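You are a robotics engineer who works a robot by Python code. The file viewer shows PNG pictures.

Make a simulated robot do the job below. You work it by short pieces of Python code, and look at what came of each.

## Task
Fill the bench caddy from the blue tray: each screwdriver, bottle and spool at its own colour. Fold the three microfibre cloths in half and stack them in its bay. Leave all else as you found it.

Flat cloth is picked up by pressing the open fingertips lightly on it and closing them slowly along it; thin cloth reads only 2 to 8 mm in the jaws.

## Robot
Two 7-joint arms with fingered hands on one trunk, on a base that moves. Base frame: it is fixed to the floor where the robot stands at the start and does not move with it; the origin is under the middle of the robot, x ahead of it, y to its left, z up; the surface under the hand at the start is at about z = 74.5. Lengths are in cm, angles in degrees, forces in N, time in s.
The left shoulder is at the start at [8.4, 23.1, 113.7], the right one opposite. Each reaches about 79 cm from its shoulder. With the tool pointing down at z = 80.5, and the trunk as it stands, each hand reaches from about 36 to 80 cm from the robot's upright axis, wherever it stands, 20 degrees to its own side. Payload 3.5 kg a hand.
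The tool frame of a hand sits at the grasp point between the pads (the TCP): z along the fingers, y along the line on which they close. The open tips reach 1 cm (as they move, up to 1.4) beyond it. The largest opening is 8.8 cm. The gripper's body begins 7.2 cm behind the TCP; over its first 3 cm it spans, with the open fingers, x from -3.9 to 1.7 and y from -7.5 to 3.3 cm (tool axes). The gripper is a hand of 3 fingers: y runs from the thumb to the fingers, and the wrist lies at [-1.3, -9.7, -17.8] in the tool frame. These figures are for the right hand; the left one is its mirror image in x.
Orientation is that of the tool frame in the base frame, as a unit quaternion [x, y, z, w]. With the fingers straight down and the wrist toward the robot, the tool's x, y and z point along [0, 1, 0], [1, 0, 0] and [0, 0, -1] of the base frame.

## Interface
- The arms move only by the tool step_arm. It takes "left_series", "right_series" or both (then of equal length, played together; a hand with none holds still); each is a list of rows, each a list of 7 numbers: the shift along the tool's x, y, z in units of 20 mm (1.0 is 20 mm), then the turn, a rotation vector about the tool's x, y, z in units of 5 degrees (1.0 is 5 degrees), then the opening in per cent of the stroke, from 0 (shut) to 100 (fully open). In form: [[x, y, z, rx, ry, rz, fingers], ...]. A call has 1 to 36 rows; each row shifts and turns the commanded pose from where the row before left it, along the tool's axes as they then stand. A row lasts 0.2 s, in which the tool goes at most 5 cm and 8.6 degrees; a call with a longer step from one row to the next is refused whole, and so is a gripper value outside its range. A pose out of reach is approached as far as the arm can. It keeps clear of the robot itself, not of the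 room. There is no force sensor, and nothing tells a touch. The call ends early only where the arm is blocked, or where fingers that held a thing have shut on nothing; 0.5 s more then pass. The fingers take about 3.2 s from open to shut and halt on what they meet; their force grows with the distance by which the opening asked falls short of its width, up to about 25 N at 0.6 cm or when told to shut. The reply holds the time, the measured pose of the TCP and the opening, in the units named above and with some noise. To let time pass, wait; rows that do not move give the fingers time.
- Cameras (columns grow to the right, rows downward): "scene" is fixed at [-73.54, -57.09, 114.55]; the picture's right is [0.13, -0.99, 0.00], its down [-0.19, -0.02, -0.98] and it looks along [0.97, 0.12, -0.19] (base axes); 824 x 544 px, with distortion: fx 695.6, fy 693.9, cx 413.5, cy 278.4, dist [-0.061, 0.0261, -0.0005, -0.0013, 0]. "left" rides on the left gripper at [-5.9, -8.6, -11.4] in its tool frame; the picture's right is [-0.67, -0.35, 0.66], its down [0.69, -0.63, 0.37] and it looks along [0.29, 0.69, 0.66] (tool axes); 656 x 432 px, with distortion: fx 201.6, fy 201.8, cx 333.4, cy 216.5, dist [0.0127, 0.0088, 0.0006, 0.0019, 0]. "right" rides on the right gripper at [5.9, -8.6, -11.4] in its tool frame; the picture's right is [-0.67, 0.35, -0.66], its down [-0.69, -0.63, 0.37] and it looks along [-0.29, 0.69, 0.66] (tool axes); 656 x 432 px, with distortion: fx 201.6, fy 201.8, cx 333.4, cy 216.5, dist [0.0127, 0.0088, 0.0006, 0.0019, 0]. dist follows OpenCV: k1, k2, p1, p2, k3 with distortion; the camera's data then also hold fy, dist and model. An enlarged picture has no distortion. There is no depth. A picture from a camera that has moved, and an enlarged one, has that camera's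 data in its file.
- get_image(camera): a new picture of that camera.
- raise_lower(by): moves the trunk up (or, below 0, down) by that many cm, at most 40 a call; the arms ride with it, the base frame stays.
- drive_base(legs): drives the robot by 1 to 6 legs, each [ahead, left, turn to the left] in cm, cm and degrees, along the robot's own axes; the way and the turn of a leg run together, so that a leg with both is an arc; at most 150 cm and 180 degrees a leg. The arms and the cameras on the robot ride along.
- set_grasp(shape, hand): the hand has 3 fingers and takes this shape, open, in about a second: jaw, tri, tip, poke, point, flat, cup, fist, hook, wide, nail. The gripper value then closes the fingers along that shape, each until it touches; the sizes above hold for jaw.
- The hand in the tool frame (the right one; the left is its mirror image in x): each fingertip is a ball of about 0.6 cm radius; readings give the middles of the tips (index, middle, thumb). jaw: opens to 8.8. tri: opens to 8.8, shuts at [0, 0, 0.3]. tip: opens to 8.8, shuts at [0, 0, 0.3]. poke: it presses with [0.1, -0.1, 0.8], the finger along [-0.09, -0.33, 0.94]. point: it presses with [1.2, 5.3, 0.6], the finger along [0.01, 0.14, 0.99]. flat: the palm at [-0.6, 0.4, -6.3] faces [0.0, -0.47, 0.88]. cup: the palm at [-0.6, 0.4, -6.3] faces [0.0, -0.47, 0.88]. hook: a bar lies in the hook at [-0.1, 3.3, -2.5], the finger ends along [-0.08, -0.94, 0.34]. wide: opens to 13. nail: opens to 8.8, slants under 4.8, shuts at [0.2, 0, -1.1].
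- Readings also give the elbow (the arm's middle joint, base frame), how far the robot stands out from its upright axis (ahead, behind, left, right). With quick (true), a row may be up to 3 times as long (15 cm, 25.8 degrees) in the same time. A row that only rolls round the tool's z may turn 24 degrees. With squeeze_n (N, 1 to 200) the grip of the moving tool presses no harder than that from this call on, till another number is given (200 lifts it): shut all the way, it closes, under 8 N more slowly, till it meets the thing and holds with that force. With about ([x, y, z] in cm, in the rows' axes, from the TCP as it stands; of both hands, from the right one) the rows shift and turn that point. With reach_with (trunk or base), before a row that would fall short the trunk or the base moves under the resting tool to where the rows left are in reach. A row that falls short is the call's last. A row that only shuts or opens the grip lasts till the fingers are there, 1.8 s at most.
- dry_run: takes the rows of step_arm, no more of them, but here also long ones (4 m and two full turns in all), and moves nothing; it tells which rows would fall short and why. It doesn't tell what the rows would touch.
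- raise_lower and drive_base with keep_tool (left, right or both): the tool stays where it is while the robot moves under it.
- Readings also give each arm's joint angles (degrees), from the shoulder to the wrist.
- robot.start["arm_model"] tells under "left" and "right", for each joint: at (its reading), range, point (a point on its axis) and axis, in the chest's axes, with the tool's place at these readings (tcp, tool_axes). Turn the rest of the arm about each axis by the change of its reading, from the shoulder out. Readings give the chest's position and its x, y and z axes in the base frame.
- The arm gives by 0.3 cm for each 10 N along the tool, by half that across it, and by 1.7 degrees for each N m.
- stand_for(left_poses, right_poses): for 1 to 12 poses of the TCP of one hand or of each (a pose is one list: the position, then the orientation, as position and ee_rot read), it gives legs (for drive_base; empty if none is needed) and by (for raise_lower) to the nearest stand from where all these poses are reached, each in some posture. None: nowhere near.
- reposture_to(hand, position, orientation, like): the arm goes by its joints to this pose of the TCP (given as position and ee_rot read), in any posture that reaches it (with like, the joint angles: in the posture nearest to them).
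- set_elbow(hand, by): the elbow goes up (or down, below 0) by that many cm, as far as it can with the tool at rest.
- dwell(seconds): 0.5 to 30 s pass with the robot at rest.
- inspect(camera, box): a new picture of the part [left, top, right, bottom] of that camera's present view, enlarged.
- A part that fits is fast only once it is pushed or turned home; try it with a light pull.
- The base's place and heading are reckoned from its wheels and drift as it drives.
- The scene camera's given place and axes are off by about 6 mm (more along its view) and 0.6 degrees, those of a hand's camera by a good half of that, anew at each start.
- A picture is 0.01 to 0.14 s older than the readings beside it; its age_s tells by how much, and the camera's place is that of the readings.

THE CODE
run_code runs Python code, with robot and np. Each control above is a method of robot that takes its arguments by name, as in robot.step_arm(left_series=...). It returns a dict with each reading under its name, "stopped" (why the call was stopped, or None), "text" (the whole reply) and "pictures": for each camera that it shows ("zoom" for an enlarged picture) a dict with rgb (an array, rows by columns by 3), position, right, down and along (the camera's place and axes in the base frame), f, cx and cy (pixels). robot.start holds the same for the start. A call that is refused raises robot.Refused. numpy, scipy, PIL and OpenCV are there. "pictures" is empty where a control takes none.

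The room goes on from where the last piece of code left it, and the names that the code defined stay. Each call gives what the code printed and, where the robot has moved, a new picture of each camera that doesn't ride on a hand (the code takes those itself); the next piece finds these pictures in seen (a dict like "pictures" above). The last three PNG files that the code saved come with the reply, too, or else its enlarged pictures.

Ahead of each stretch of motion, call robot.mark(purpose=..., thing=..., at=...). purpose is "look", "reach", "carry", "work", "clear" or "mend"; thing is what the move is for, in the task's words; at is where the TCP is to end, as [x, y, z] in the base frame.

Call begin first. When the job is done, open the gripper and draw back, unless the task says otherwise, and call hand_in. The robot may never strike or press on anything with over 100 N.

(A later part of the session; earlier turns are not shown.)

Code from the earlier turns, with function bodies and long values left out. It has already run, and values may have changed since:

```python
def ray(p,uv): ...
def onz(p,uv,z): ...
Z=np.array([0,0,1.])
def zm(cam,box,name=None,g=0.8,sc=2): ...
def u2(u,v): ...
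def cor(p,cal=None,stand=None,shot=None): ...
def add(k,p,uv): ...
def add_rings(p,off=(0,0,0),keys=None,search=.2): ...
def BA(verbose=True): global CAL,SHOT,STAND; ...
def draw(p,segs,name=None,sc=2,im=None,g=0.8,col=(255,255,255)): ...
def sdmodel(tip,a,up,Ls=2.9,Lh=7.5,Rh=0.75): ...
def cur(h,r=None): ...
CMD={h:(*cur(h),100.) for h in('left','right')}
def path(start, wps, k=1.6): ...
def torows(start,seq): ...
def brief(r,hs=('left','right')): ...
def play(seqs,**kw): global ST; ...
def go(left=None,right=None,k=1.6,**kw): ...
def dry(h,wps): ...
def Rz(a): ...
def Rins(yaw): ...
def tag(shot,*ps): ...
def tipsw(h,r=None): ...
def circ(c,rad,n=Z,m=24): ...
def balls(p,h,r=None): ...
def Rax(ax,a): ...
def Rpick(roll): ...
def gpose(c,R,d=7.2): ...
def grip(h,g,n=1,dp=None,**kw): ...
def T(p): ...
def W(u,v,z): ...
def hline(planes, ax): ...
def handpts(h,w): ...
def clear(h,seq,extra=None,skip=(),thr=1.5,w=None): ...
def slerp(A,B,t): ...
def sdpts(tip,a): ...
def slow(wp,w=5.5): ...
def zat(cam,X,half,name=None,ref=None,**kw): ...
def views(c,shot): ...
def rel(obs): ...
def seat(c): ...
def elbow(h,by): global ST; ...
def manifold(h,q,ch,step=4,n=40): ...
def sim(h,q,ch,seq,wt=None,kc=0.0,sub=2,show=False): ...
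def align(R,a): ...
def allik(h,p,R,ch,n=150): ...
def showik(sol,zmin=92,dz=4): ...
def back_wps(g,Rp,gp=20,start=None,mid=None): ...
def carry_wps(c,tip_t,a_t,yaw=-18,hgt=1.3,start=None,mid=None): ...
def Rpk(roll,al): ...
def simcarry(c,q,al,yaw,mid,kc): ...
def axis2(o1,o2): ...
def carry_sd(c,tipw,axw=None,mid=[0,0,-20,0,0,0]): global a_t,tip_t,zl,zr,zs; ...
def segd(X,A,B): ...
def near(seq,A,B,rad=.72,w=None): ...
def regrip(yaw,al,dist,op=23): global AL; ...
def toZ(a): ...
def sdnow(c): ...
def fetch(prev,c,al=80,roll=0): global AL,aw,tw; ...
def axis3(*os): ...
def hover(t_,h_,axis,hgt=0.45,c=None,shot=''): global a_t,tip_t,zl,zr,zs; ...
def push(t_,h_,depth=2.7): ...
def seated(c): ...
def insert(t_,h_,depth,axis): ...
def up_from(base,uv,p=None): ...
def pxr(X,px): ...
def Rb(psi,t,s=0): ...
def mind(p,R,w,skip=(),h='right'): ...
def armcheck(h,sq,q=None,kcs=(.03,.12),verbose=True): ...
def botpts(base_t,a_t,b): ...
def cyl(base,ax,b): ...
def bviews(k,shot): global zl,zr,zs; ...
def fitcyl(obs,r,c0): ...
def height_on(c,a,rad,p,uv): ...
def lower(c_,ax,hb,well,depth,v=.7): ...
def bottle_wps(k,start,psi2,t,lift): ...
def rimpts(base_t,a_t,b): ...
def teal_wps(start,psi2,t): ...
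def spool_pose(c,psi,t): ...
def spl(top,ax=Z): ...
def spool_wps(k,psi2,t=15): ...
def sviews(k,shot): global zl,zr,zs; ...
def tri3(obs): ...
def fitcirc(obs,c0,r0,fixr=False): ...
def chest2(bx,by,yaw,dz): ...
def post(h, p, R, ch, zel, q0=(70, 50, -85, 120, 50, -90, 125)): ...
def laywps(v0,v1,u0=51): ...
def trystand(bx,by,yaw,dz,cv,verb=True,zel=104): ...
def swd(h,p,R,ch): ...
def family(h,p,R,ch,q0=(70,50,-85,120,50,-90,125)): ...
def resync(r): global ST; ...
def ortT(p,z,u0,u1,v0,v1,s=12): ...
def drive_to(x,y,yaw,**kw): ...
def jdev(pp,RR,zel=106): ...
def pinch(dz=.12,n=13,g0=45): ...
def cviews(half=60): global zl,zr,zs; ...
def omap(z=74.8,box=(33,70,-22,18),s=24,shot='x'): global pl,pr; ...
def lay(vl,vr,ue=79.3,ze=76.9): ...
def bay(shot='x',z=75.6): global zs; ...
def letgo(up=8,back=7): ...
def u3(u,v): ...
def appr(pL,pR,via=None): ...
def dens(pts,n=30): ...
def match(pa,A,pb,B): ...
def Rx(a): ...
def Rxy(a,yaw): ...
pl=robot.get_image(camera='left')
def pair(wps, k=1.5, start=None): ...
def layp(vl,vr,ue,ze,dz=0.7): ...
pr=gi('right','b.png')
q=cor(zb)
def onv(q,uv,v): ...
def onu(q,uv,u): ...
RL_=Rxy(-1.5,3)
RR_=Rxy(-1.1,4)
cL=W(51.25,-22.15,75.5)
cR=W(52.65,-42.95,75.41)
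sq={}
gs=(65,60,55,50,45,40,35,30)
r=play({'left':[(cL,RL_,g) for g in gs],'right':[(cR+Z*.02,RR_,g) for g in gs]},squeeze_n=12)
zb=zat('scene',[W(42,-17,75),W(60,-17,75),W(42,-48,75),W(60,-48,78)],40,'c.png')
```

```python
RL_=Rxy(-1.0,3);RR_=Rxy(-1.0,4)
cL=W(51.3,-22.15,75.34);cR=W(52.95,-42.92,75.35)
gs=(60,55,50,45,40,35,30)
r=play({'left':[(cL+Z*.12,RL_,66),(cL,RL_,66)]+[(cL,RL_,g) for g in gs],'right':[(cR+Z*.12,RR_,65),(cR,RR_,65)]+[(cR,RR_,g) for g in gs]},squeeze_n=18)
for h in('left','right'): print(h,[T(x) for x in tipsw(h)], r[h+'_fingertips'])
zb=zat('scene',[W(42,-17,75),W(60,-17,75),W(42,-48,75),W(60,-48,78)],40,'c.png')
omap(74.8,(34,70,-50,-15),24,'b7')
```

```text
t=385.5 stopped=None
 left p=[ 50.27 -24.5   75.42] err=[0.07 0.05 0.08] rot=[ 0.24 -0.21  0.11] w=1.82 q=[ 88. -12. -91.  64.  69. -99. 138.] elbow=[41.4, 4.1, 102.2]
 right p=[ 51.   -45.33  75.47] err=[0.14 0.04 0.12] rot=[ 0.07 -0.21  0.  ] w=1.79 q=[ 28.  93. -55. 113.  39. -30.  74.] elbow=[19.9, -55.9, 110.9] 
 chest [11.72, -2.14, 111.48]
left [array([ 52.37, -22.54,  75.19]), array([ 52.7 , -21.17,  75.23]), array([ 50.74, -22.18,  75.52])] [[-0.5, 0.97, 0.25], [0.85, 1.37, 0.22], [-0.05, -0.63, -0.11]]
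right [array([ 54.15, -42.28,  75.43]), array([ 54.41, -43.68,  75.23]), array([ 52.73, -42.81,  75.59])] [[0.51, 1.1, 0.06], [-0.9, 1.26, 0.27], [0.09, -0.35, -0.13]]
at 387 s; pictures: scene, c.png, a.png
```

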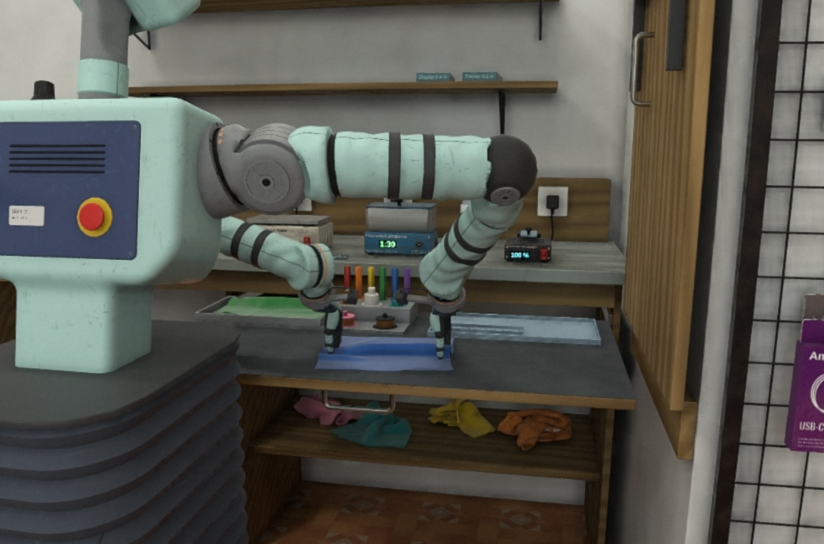

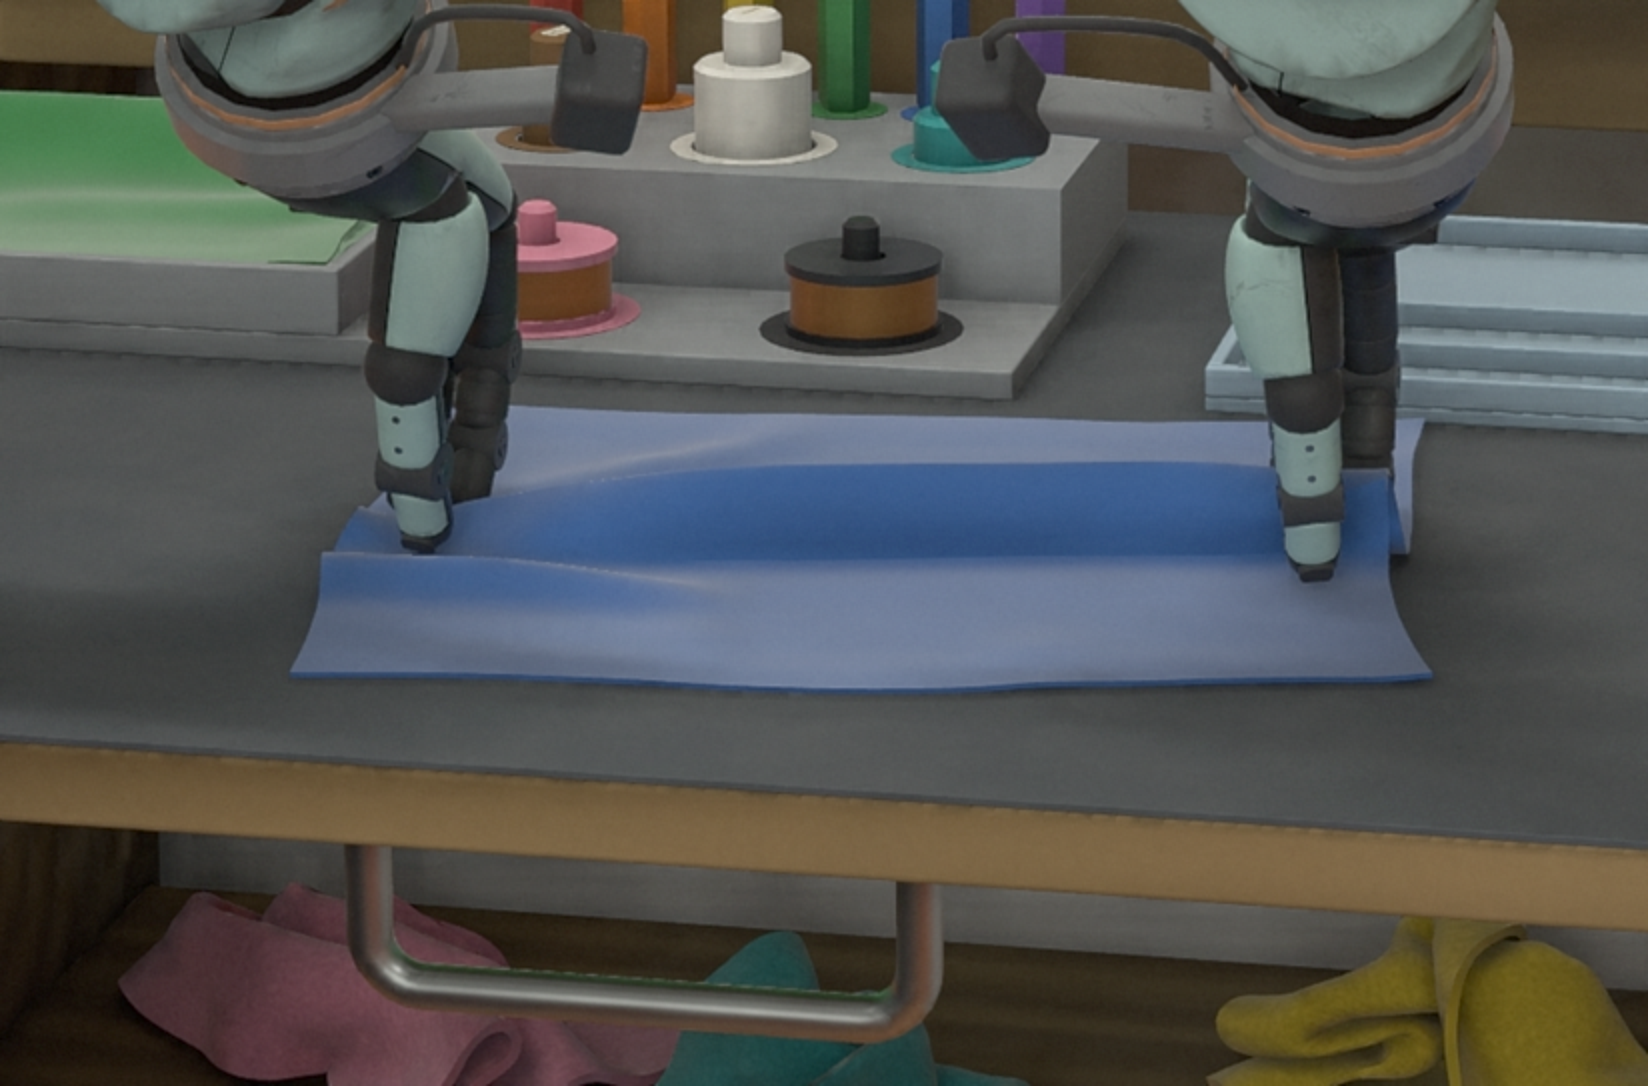

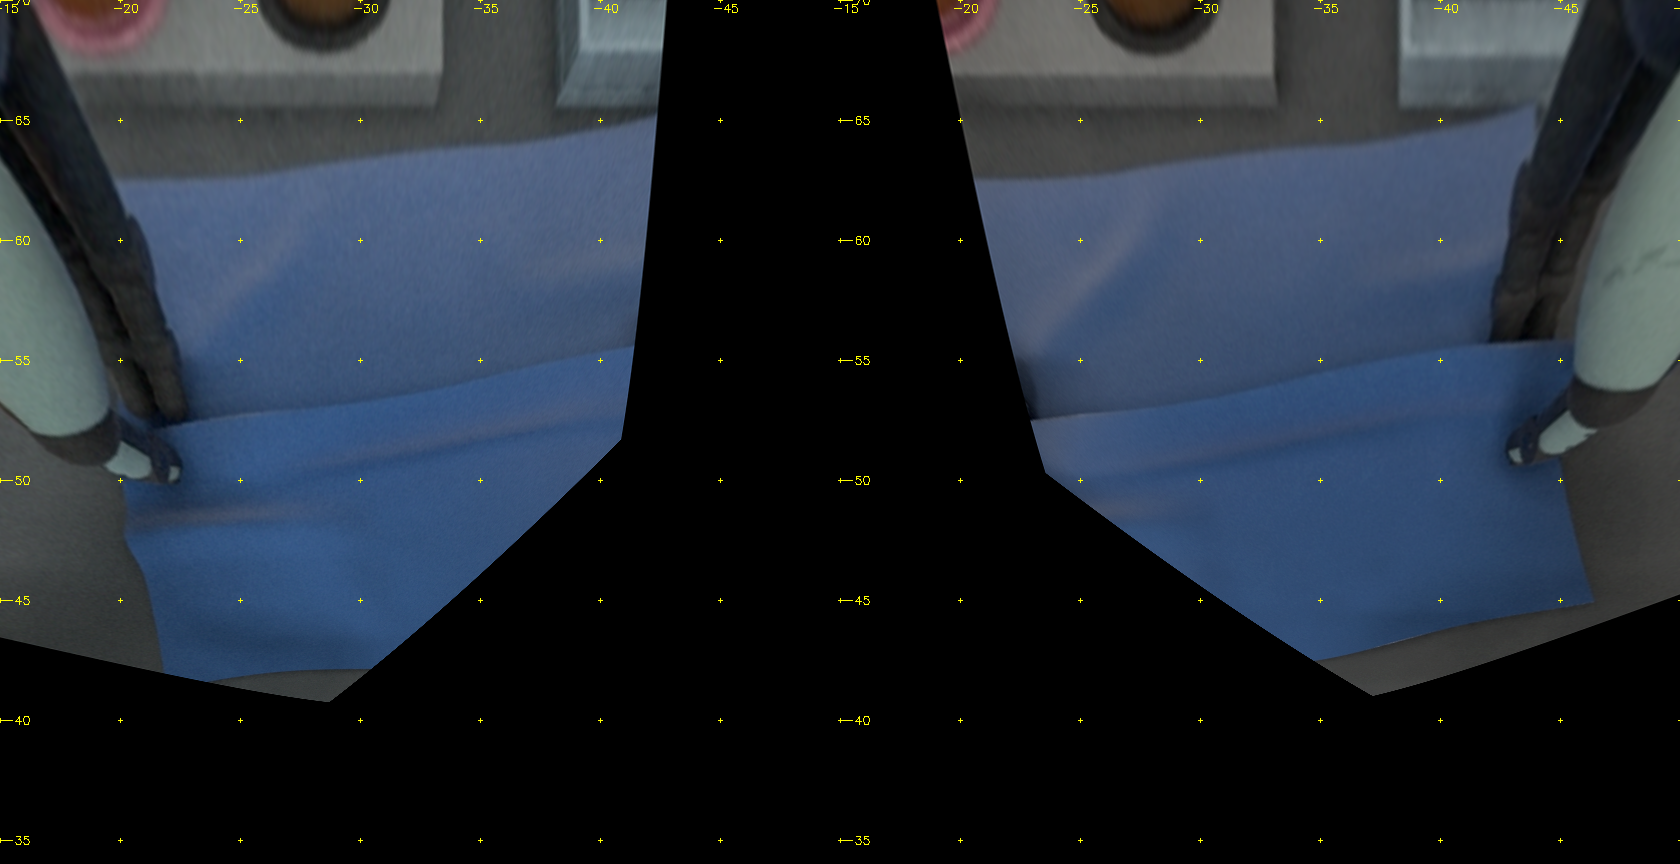

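```python
za=zat('left',[W(48,-19,75),W(55,-19,75),W(51,-27,77)],40,'a.png')
zc=zat('right',[W(50,-45,75),W(56,-45,75),W(53,-38,77)],40,'b.png')
zb=zat('scene',[W(45,-18,75),W(56,-18,75),W(45,-28,75),W(56,-28,78)],30,'c.png')
```

```text
at 387 s; pictures: a.png, b.png, c.png
```

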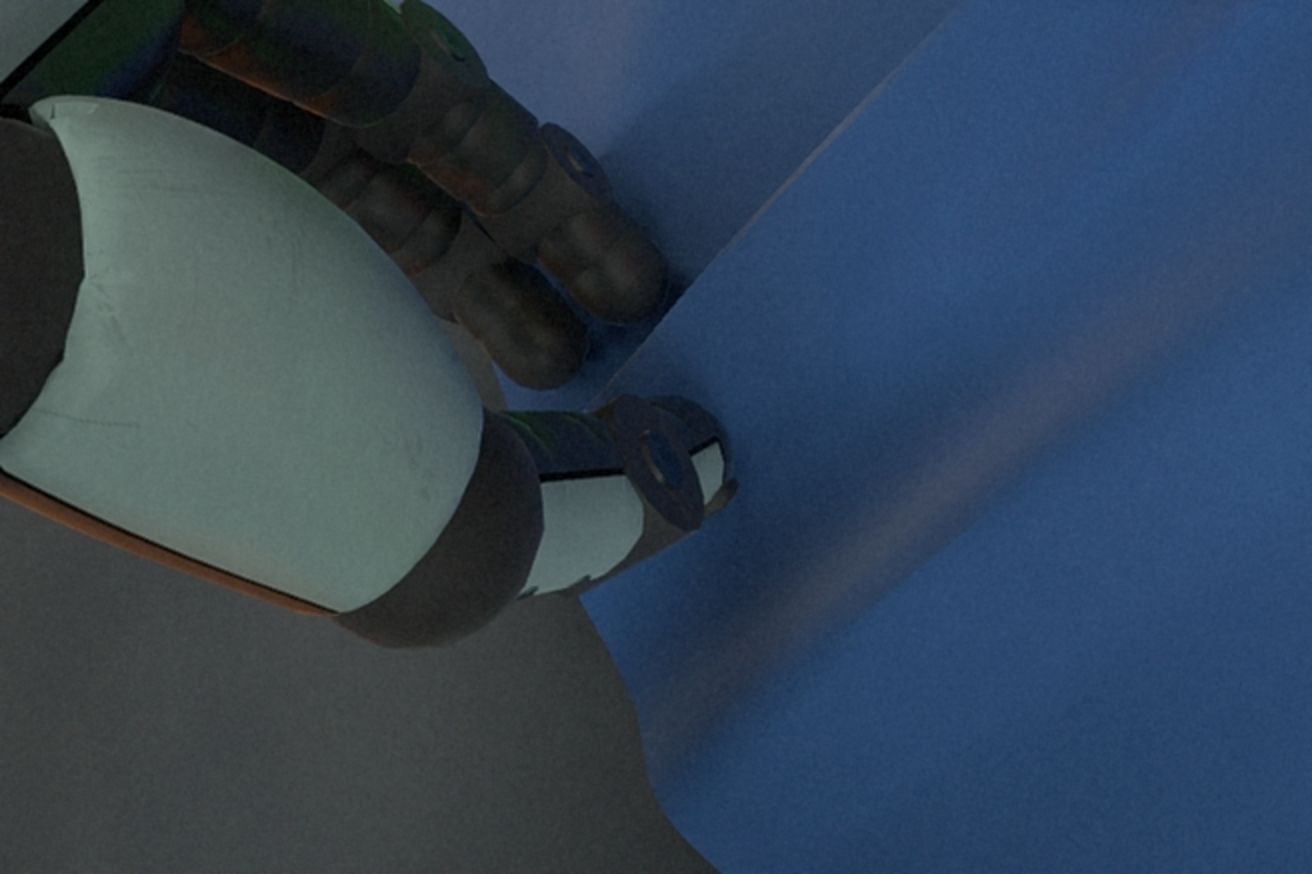

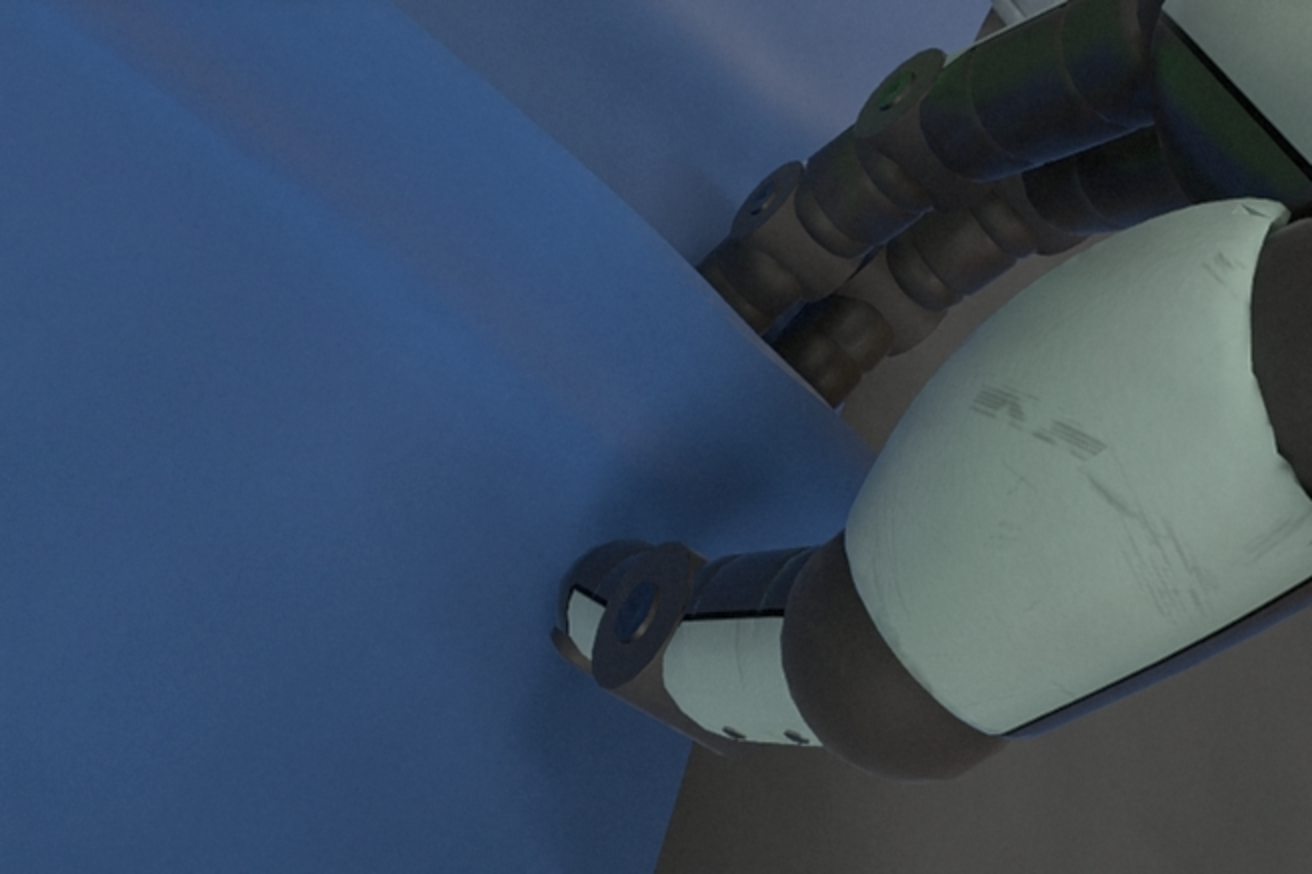

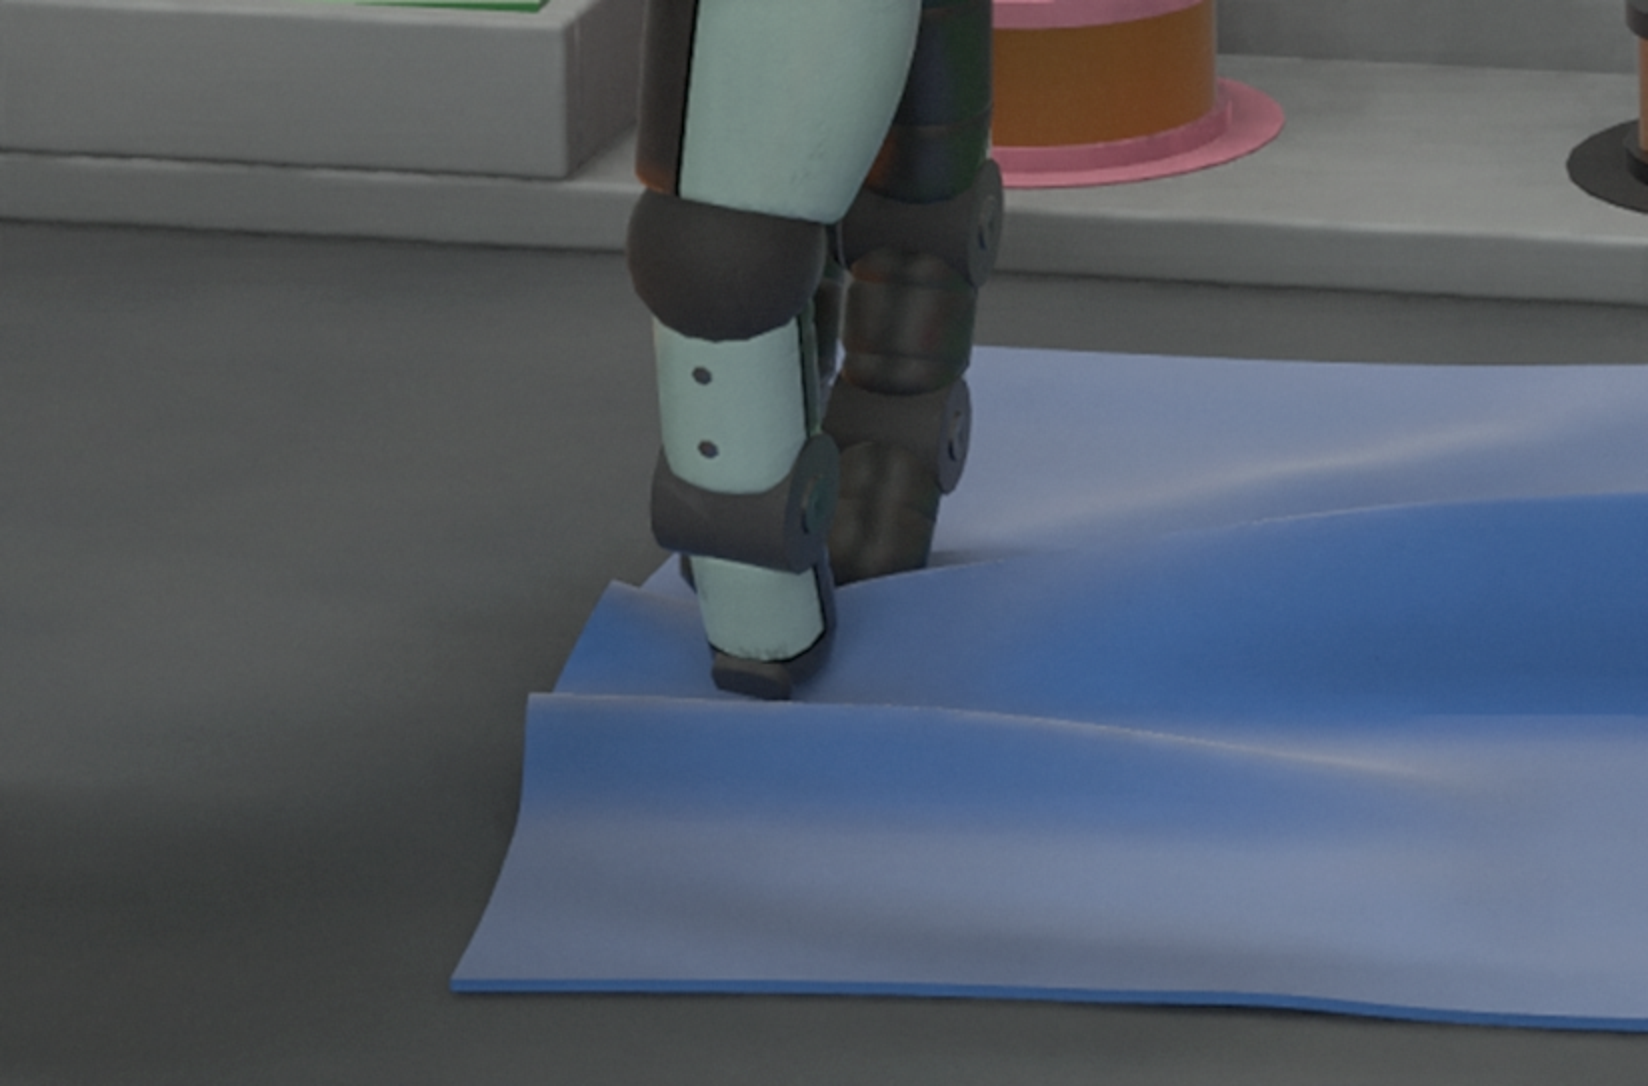

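```python
RR2=Rxy(0,4);RL2=Rxy(0,3)
pR=W(53.35,-42.9,75.9);pL=W(51.3,-22.35,76.45)
robot.mark(purpose='work',thing='blue microfibre cloth',at=list((pL+pR)/2))
sR=[(cR+Z*.3,RR_,33),((cR+pR)/2+Z*.25,RR2,30),(pR,RR2,25),(pR,RR2,20),(pR,RR2,15),(pR,RR2,9),(pR,RR2,0),(pR,RR2,0)]
sL=[(cL+Z*.45,RL_,35),(pL-Z*.1,RL2,40),(pL,RL2,44)]
r=play({'left':sL,'right':sR},squeeze_n=10)
for h in('left','right'): print(h,[T(x) for x in tipsw(h)], r[h+'_fingertips'])
zb=zat('scene',[W(42,-17,75),W(60,-17,75),W(42,-48,75),W(60,-48,78)],40,'c.png')
za=zat('scene',[W(45,-18,75),W(56,-18,75),W(45,-28,75),W(56,-28,78)],30,'b.png')
omap(74.8,(34,70,-50,-15),24,'b8')
```

```text
t=389.3 stopped=None
 left p=[ 50.14 -24.72  76.45] err=[-0.05  0.03  0.  ] rot=[0.16 0.   0.11] w=3.66 q=[  89.  -11.  -89.   65.   71. -100.  138.] elbow=[41.7, 4.2, 102.7]
 right p=[ 51.3  -45.35  75.91] err=[0.04 0.02 0.01] rot=[0. 0. 0.] w=0.87 q=[ 31.  93. -56. 113.  44. -31.  70.] elbow=[20.3, -55.9, 111.2] 
 chest [11.69, -2.19, 111.48]
left [array([ 53.74, -22.66,  75.98]), array([ 53.65, -21.27,  76.12]), array([ 48.64, -22.47,  76.13])] [[-0.47, 2.47, 0.47], [0.92, 2.45, 0.33], [0.0, -2.62, 0.32]]
right [array([ 54.  , -42.3 ,  75.78]), array([ 54.37, -43.7 ,  75.72]), array([ 52.79, -42.98,  75.8 ])] [[0.53, 0.65, 0.13], [-0.89, 0.93, 0.19], [-0.06, -0.6, 0.11]]
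at 389 s; pictures: scene, c.png, b.png, a.png
```

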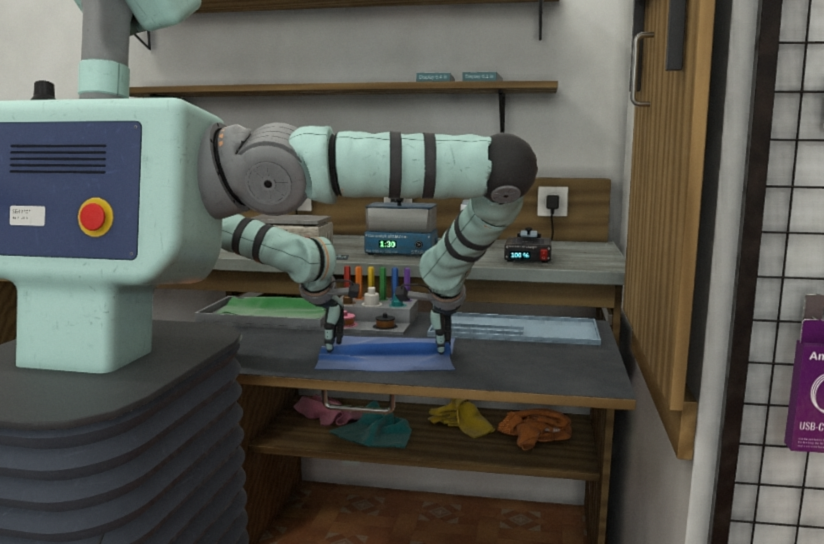

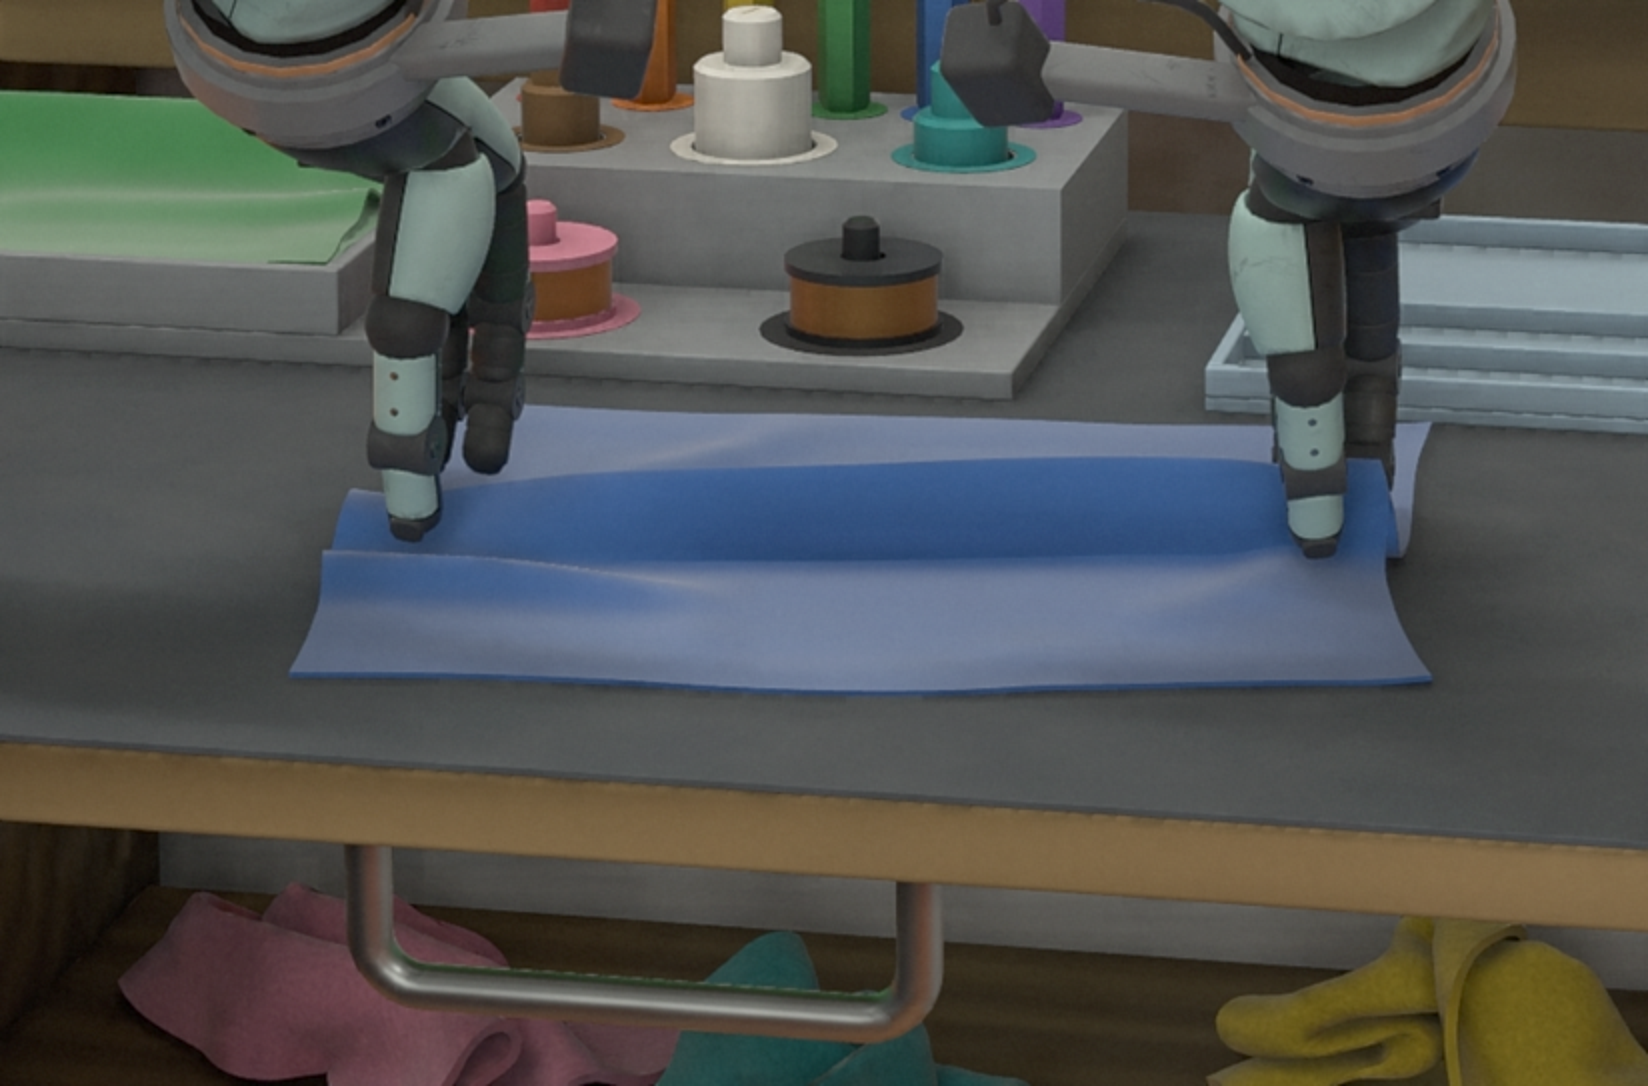

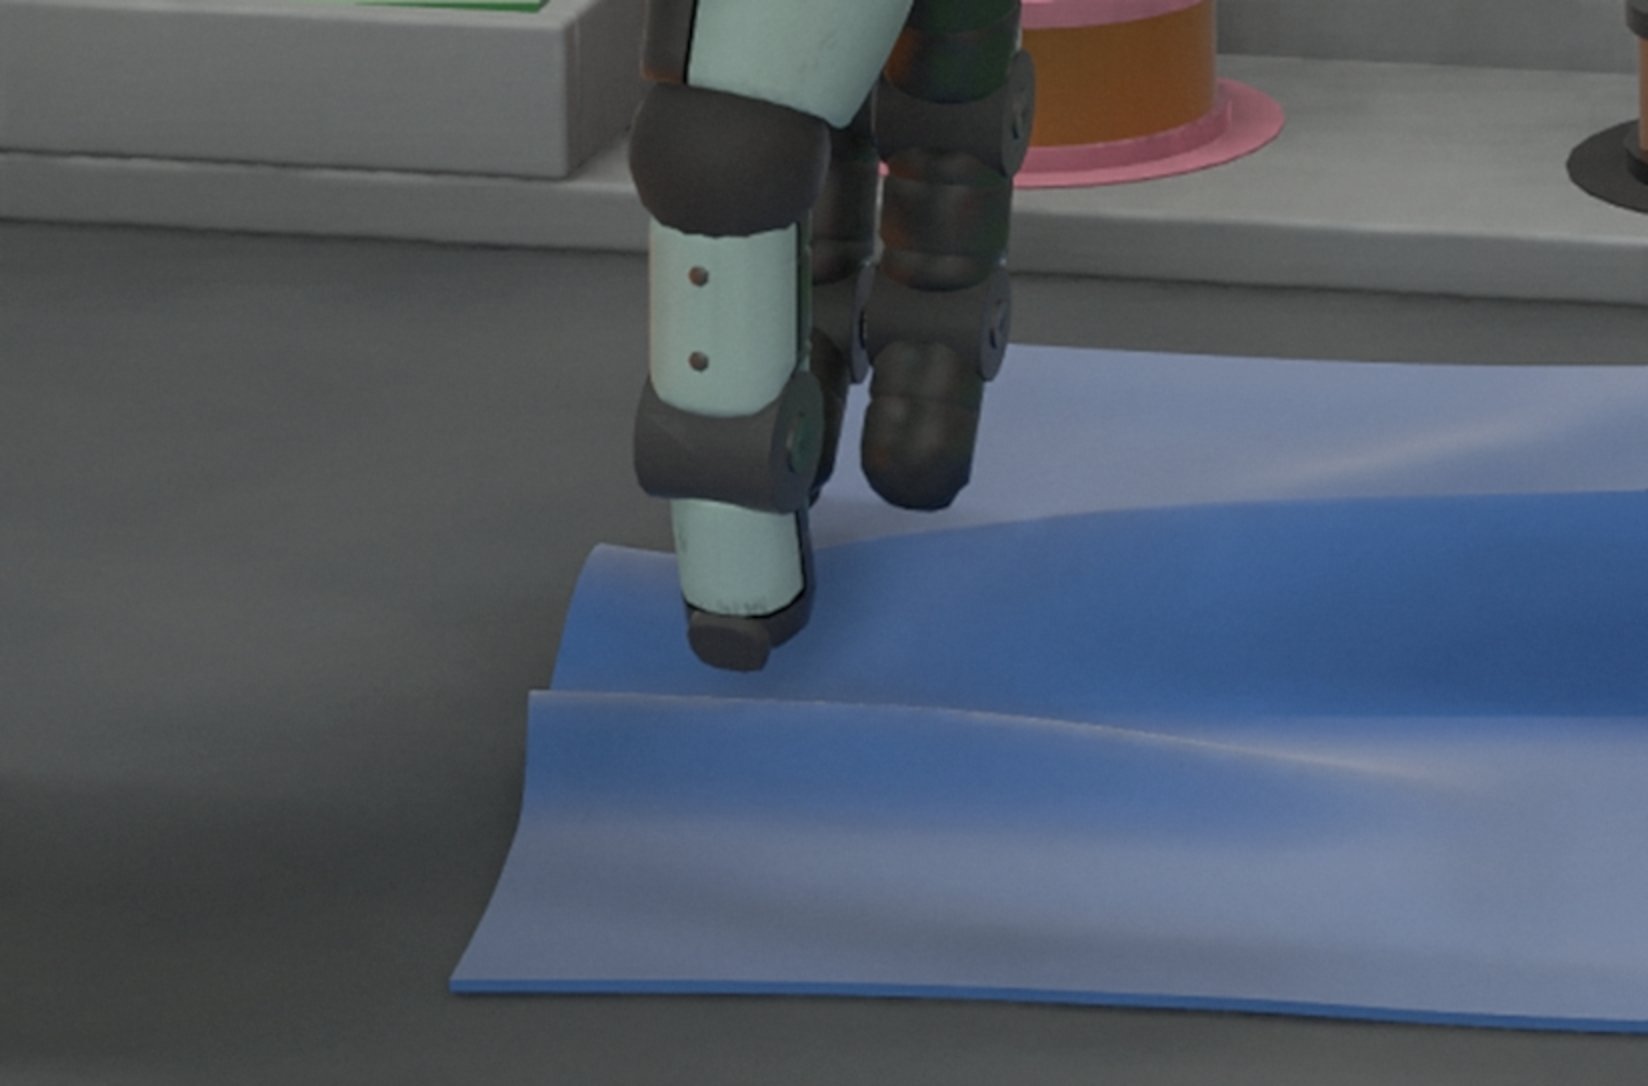

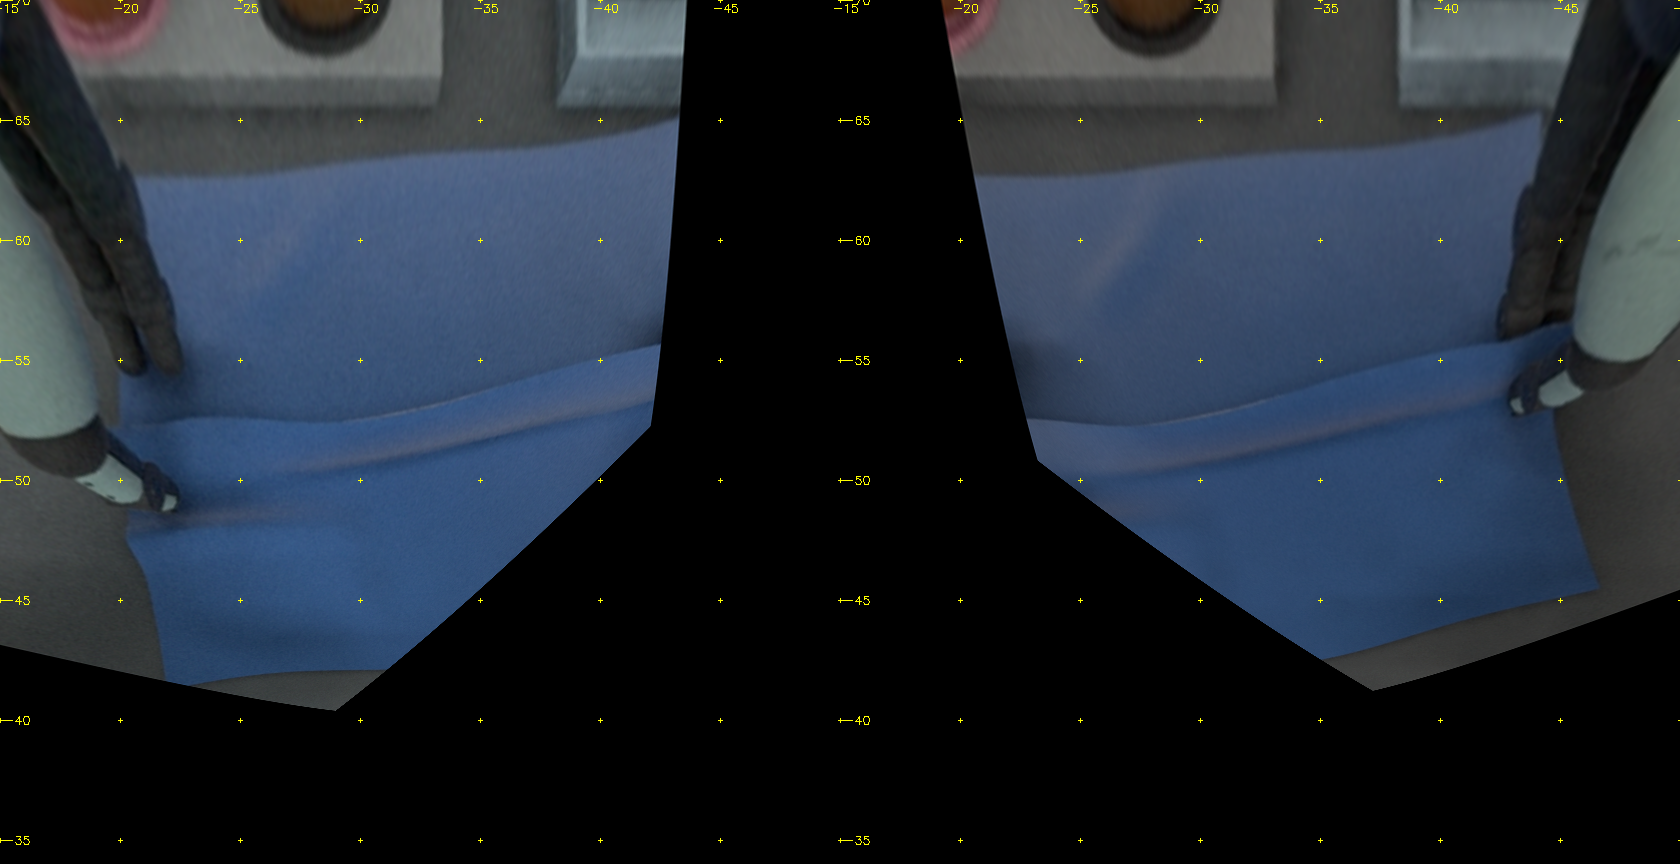

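```python
RS=Rxy(-2.5,4)
robot.mark(purpose='mend',thing='blue microfibre cloth',at=list(W(52.4,-42.95,75.42)))
a=W(53.35,-42.9,75.42);b=W(52.4,-42.97,75.42)
sR=[(pR,RR2,16),(pR,RS,22),(pR-Z*.1,RS,28),(a+Z*.15,RS,28),(a,RS,28)]+[(a+(b-a)*(i+1)/5,RS,g) for i,g in enumerate((32.5,37,41,45,49))]
l0=W(51.5,-22.45,75.8);l1=W(51.0,-22.5,75.76)
sL=[((pL+l0)/2,RL2,40),(l0,RL2,37)]+[(l0+(l1-l0)*(i+1)/5,RL2,g) for i,g in enumerate((32,27,22,17,12))]+[(l1,RL2,6),(l1,RL2,0),(l1,RL2,0)]
r=play({'left':sL,'right':sR},squeeze_n=10)
for h in('left','right'): print(h,[T(x) for x in tipsw(h)], r[h+'_fingertips'])
zb=zat('scene',[W(42,-17,75),W(60,-17,75),W(42,-48,75),W(60,-48,78)],40,'c.png')
za=zat('left',[W(48,-19,75),W(55,-19,75),W(51,-27,77)],40,'b.png')
omap(74.8,(34,70,-50,-15),24,'b9')
```

```text
t=391.8 stopped=None
 left p=[ 49.88 -24.8   75.79] err=[-0.    0.08  0.03] rot=[0.   0.   0.11] w=0.00 q=[  88.  -12.  -90.   64.   70. -100.  138.] elbow=[41.3, 4.0, 102.3]
 right p=[ 50.51 -45.33  75.71] err=[0.2  0.07 0.29] rot=[-0.11  0.15  0.  ] w=4.44 q=[ 25.  94. -52. 114.  35. -30.  77.] elbow=[19.3, -56.0, 111.1] 
 chest [11.69, -2.11, 111.49]
left [array([ 51.34, -22.94,  75.37]), array([ 51.02, -21.43,  75.41]), array([ 50.09, -22.48,  75.35])] [[-0.54, 0.32, 0.42], [0.98, 0.08, 0.38], [-0.01, -0.91, 0.44]]
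right [array([ 55.3 , -42.2 ,  75.53]), array([ 55.31, -43.59,  75.62]), array([ 49.59, -43.02,  75.25])] [[0.5, 2.74, 0.29], [-0.88, 2.65, 0.2], [0.08, -3.02, 0.34]]
at 393 s; pictures: scene, c.png, b.png, a.png
```

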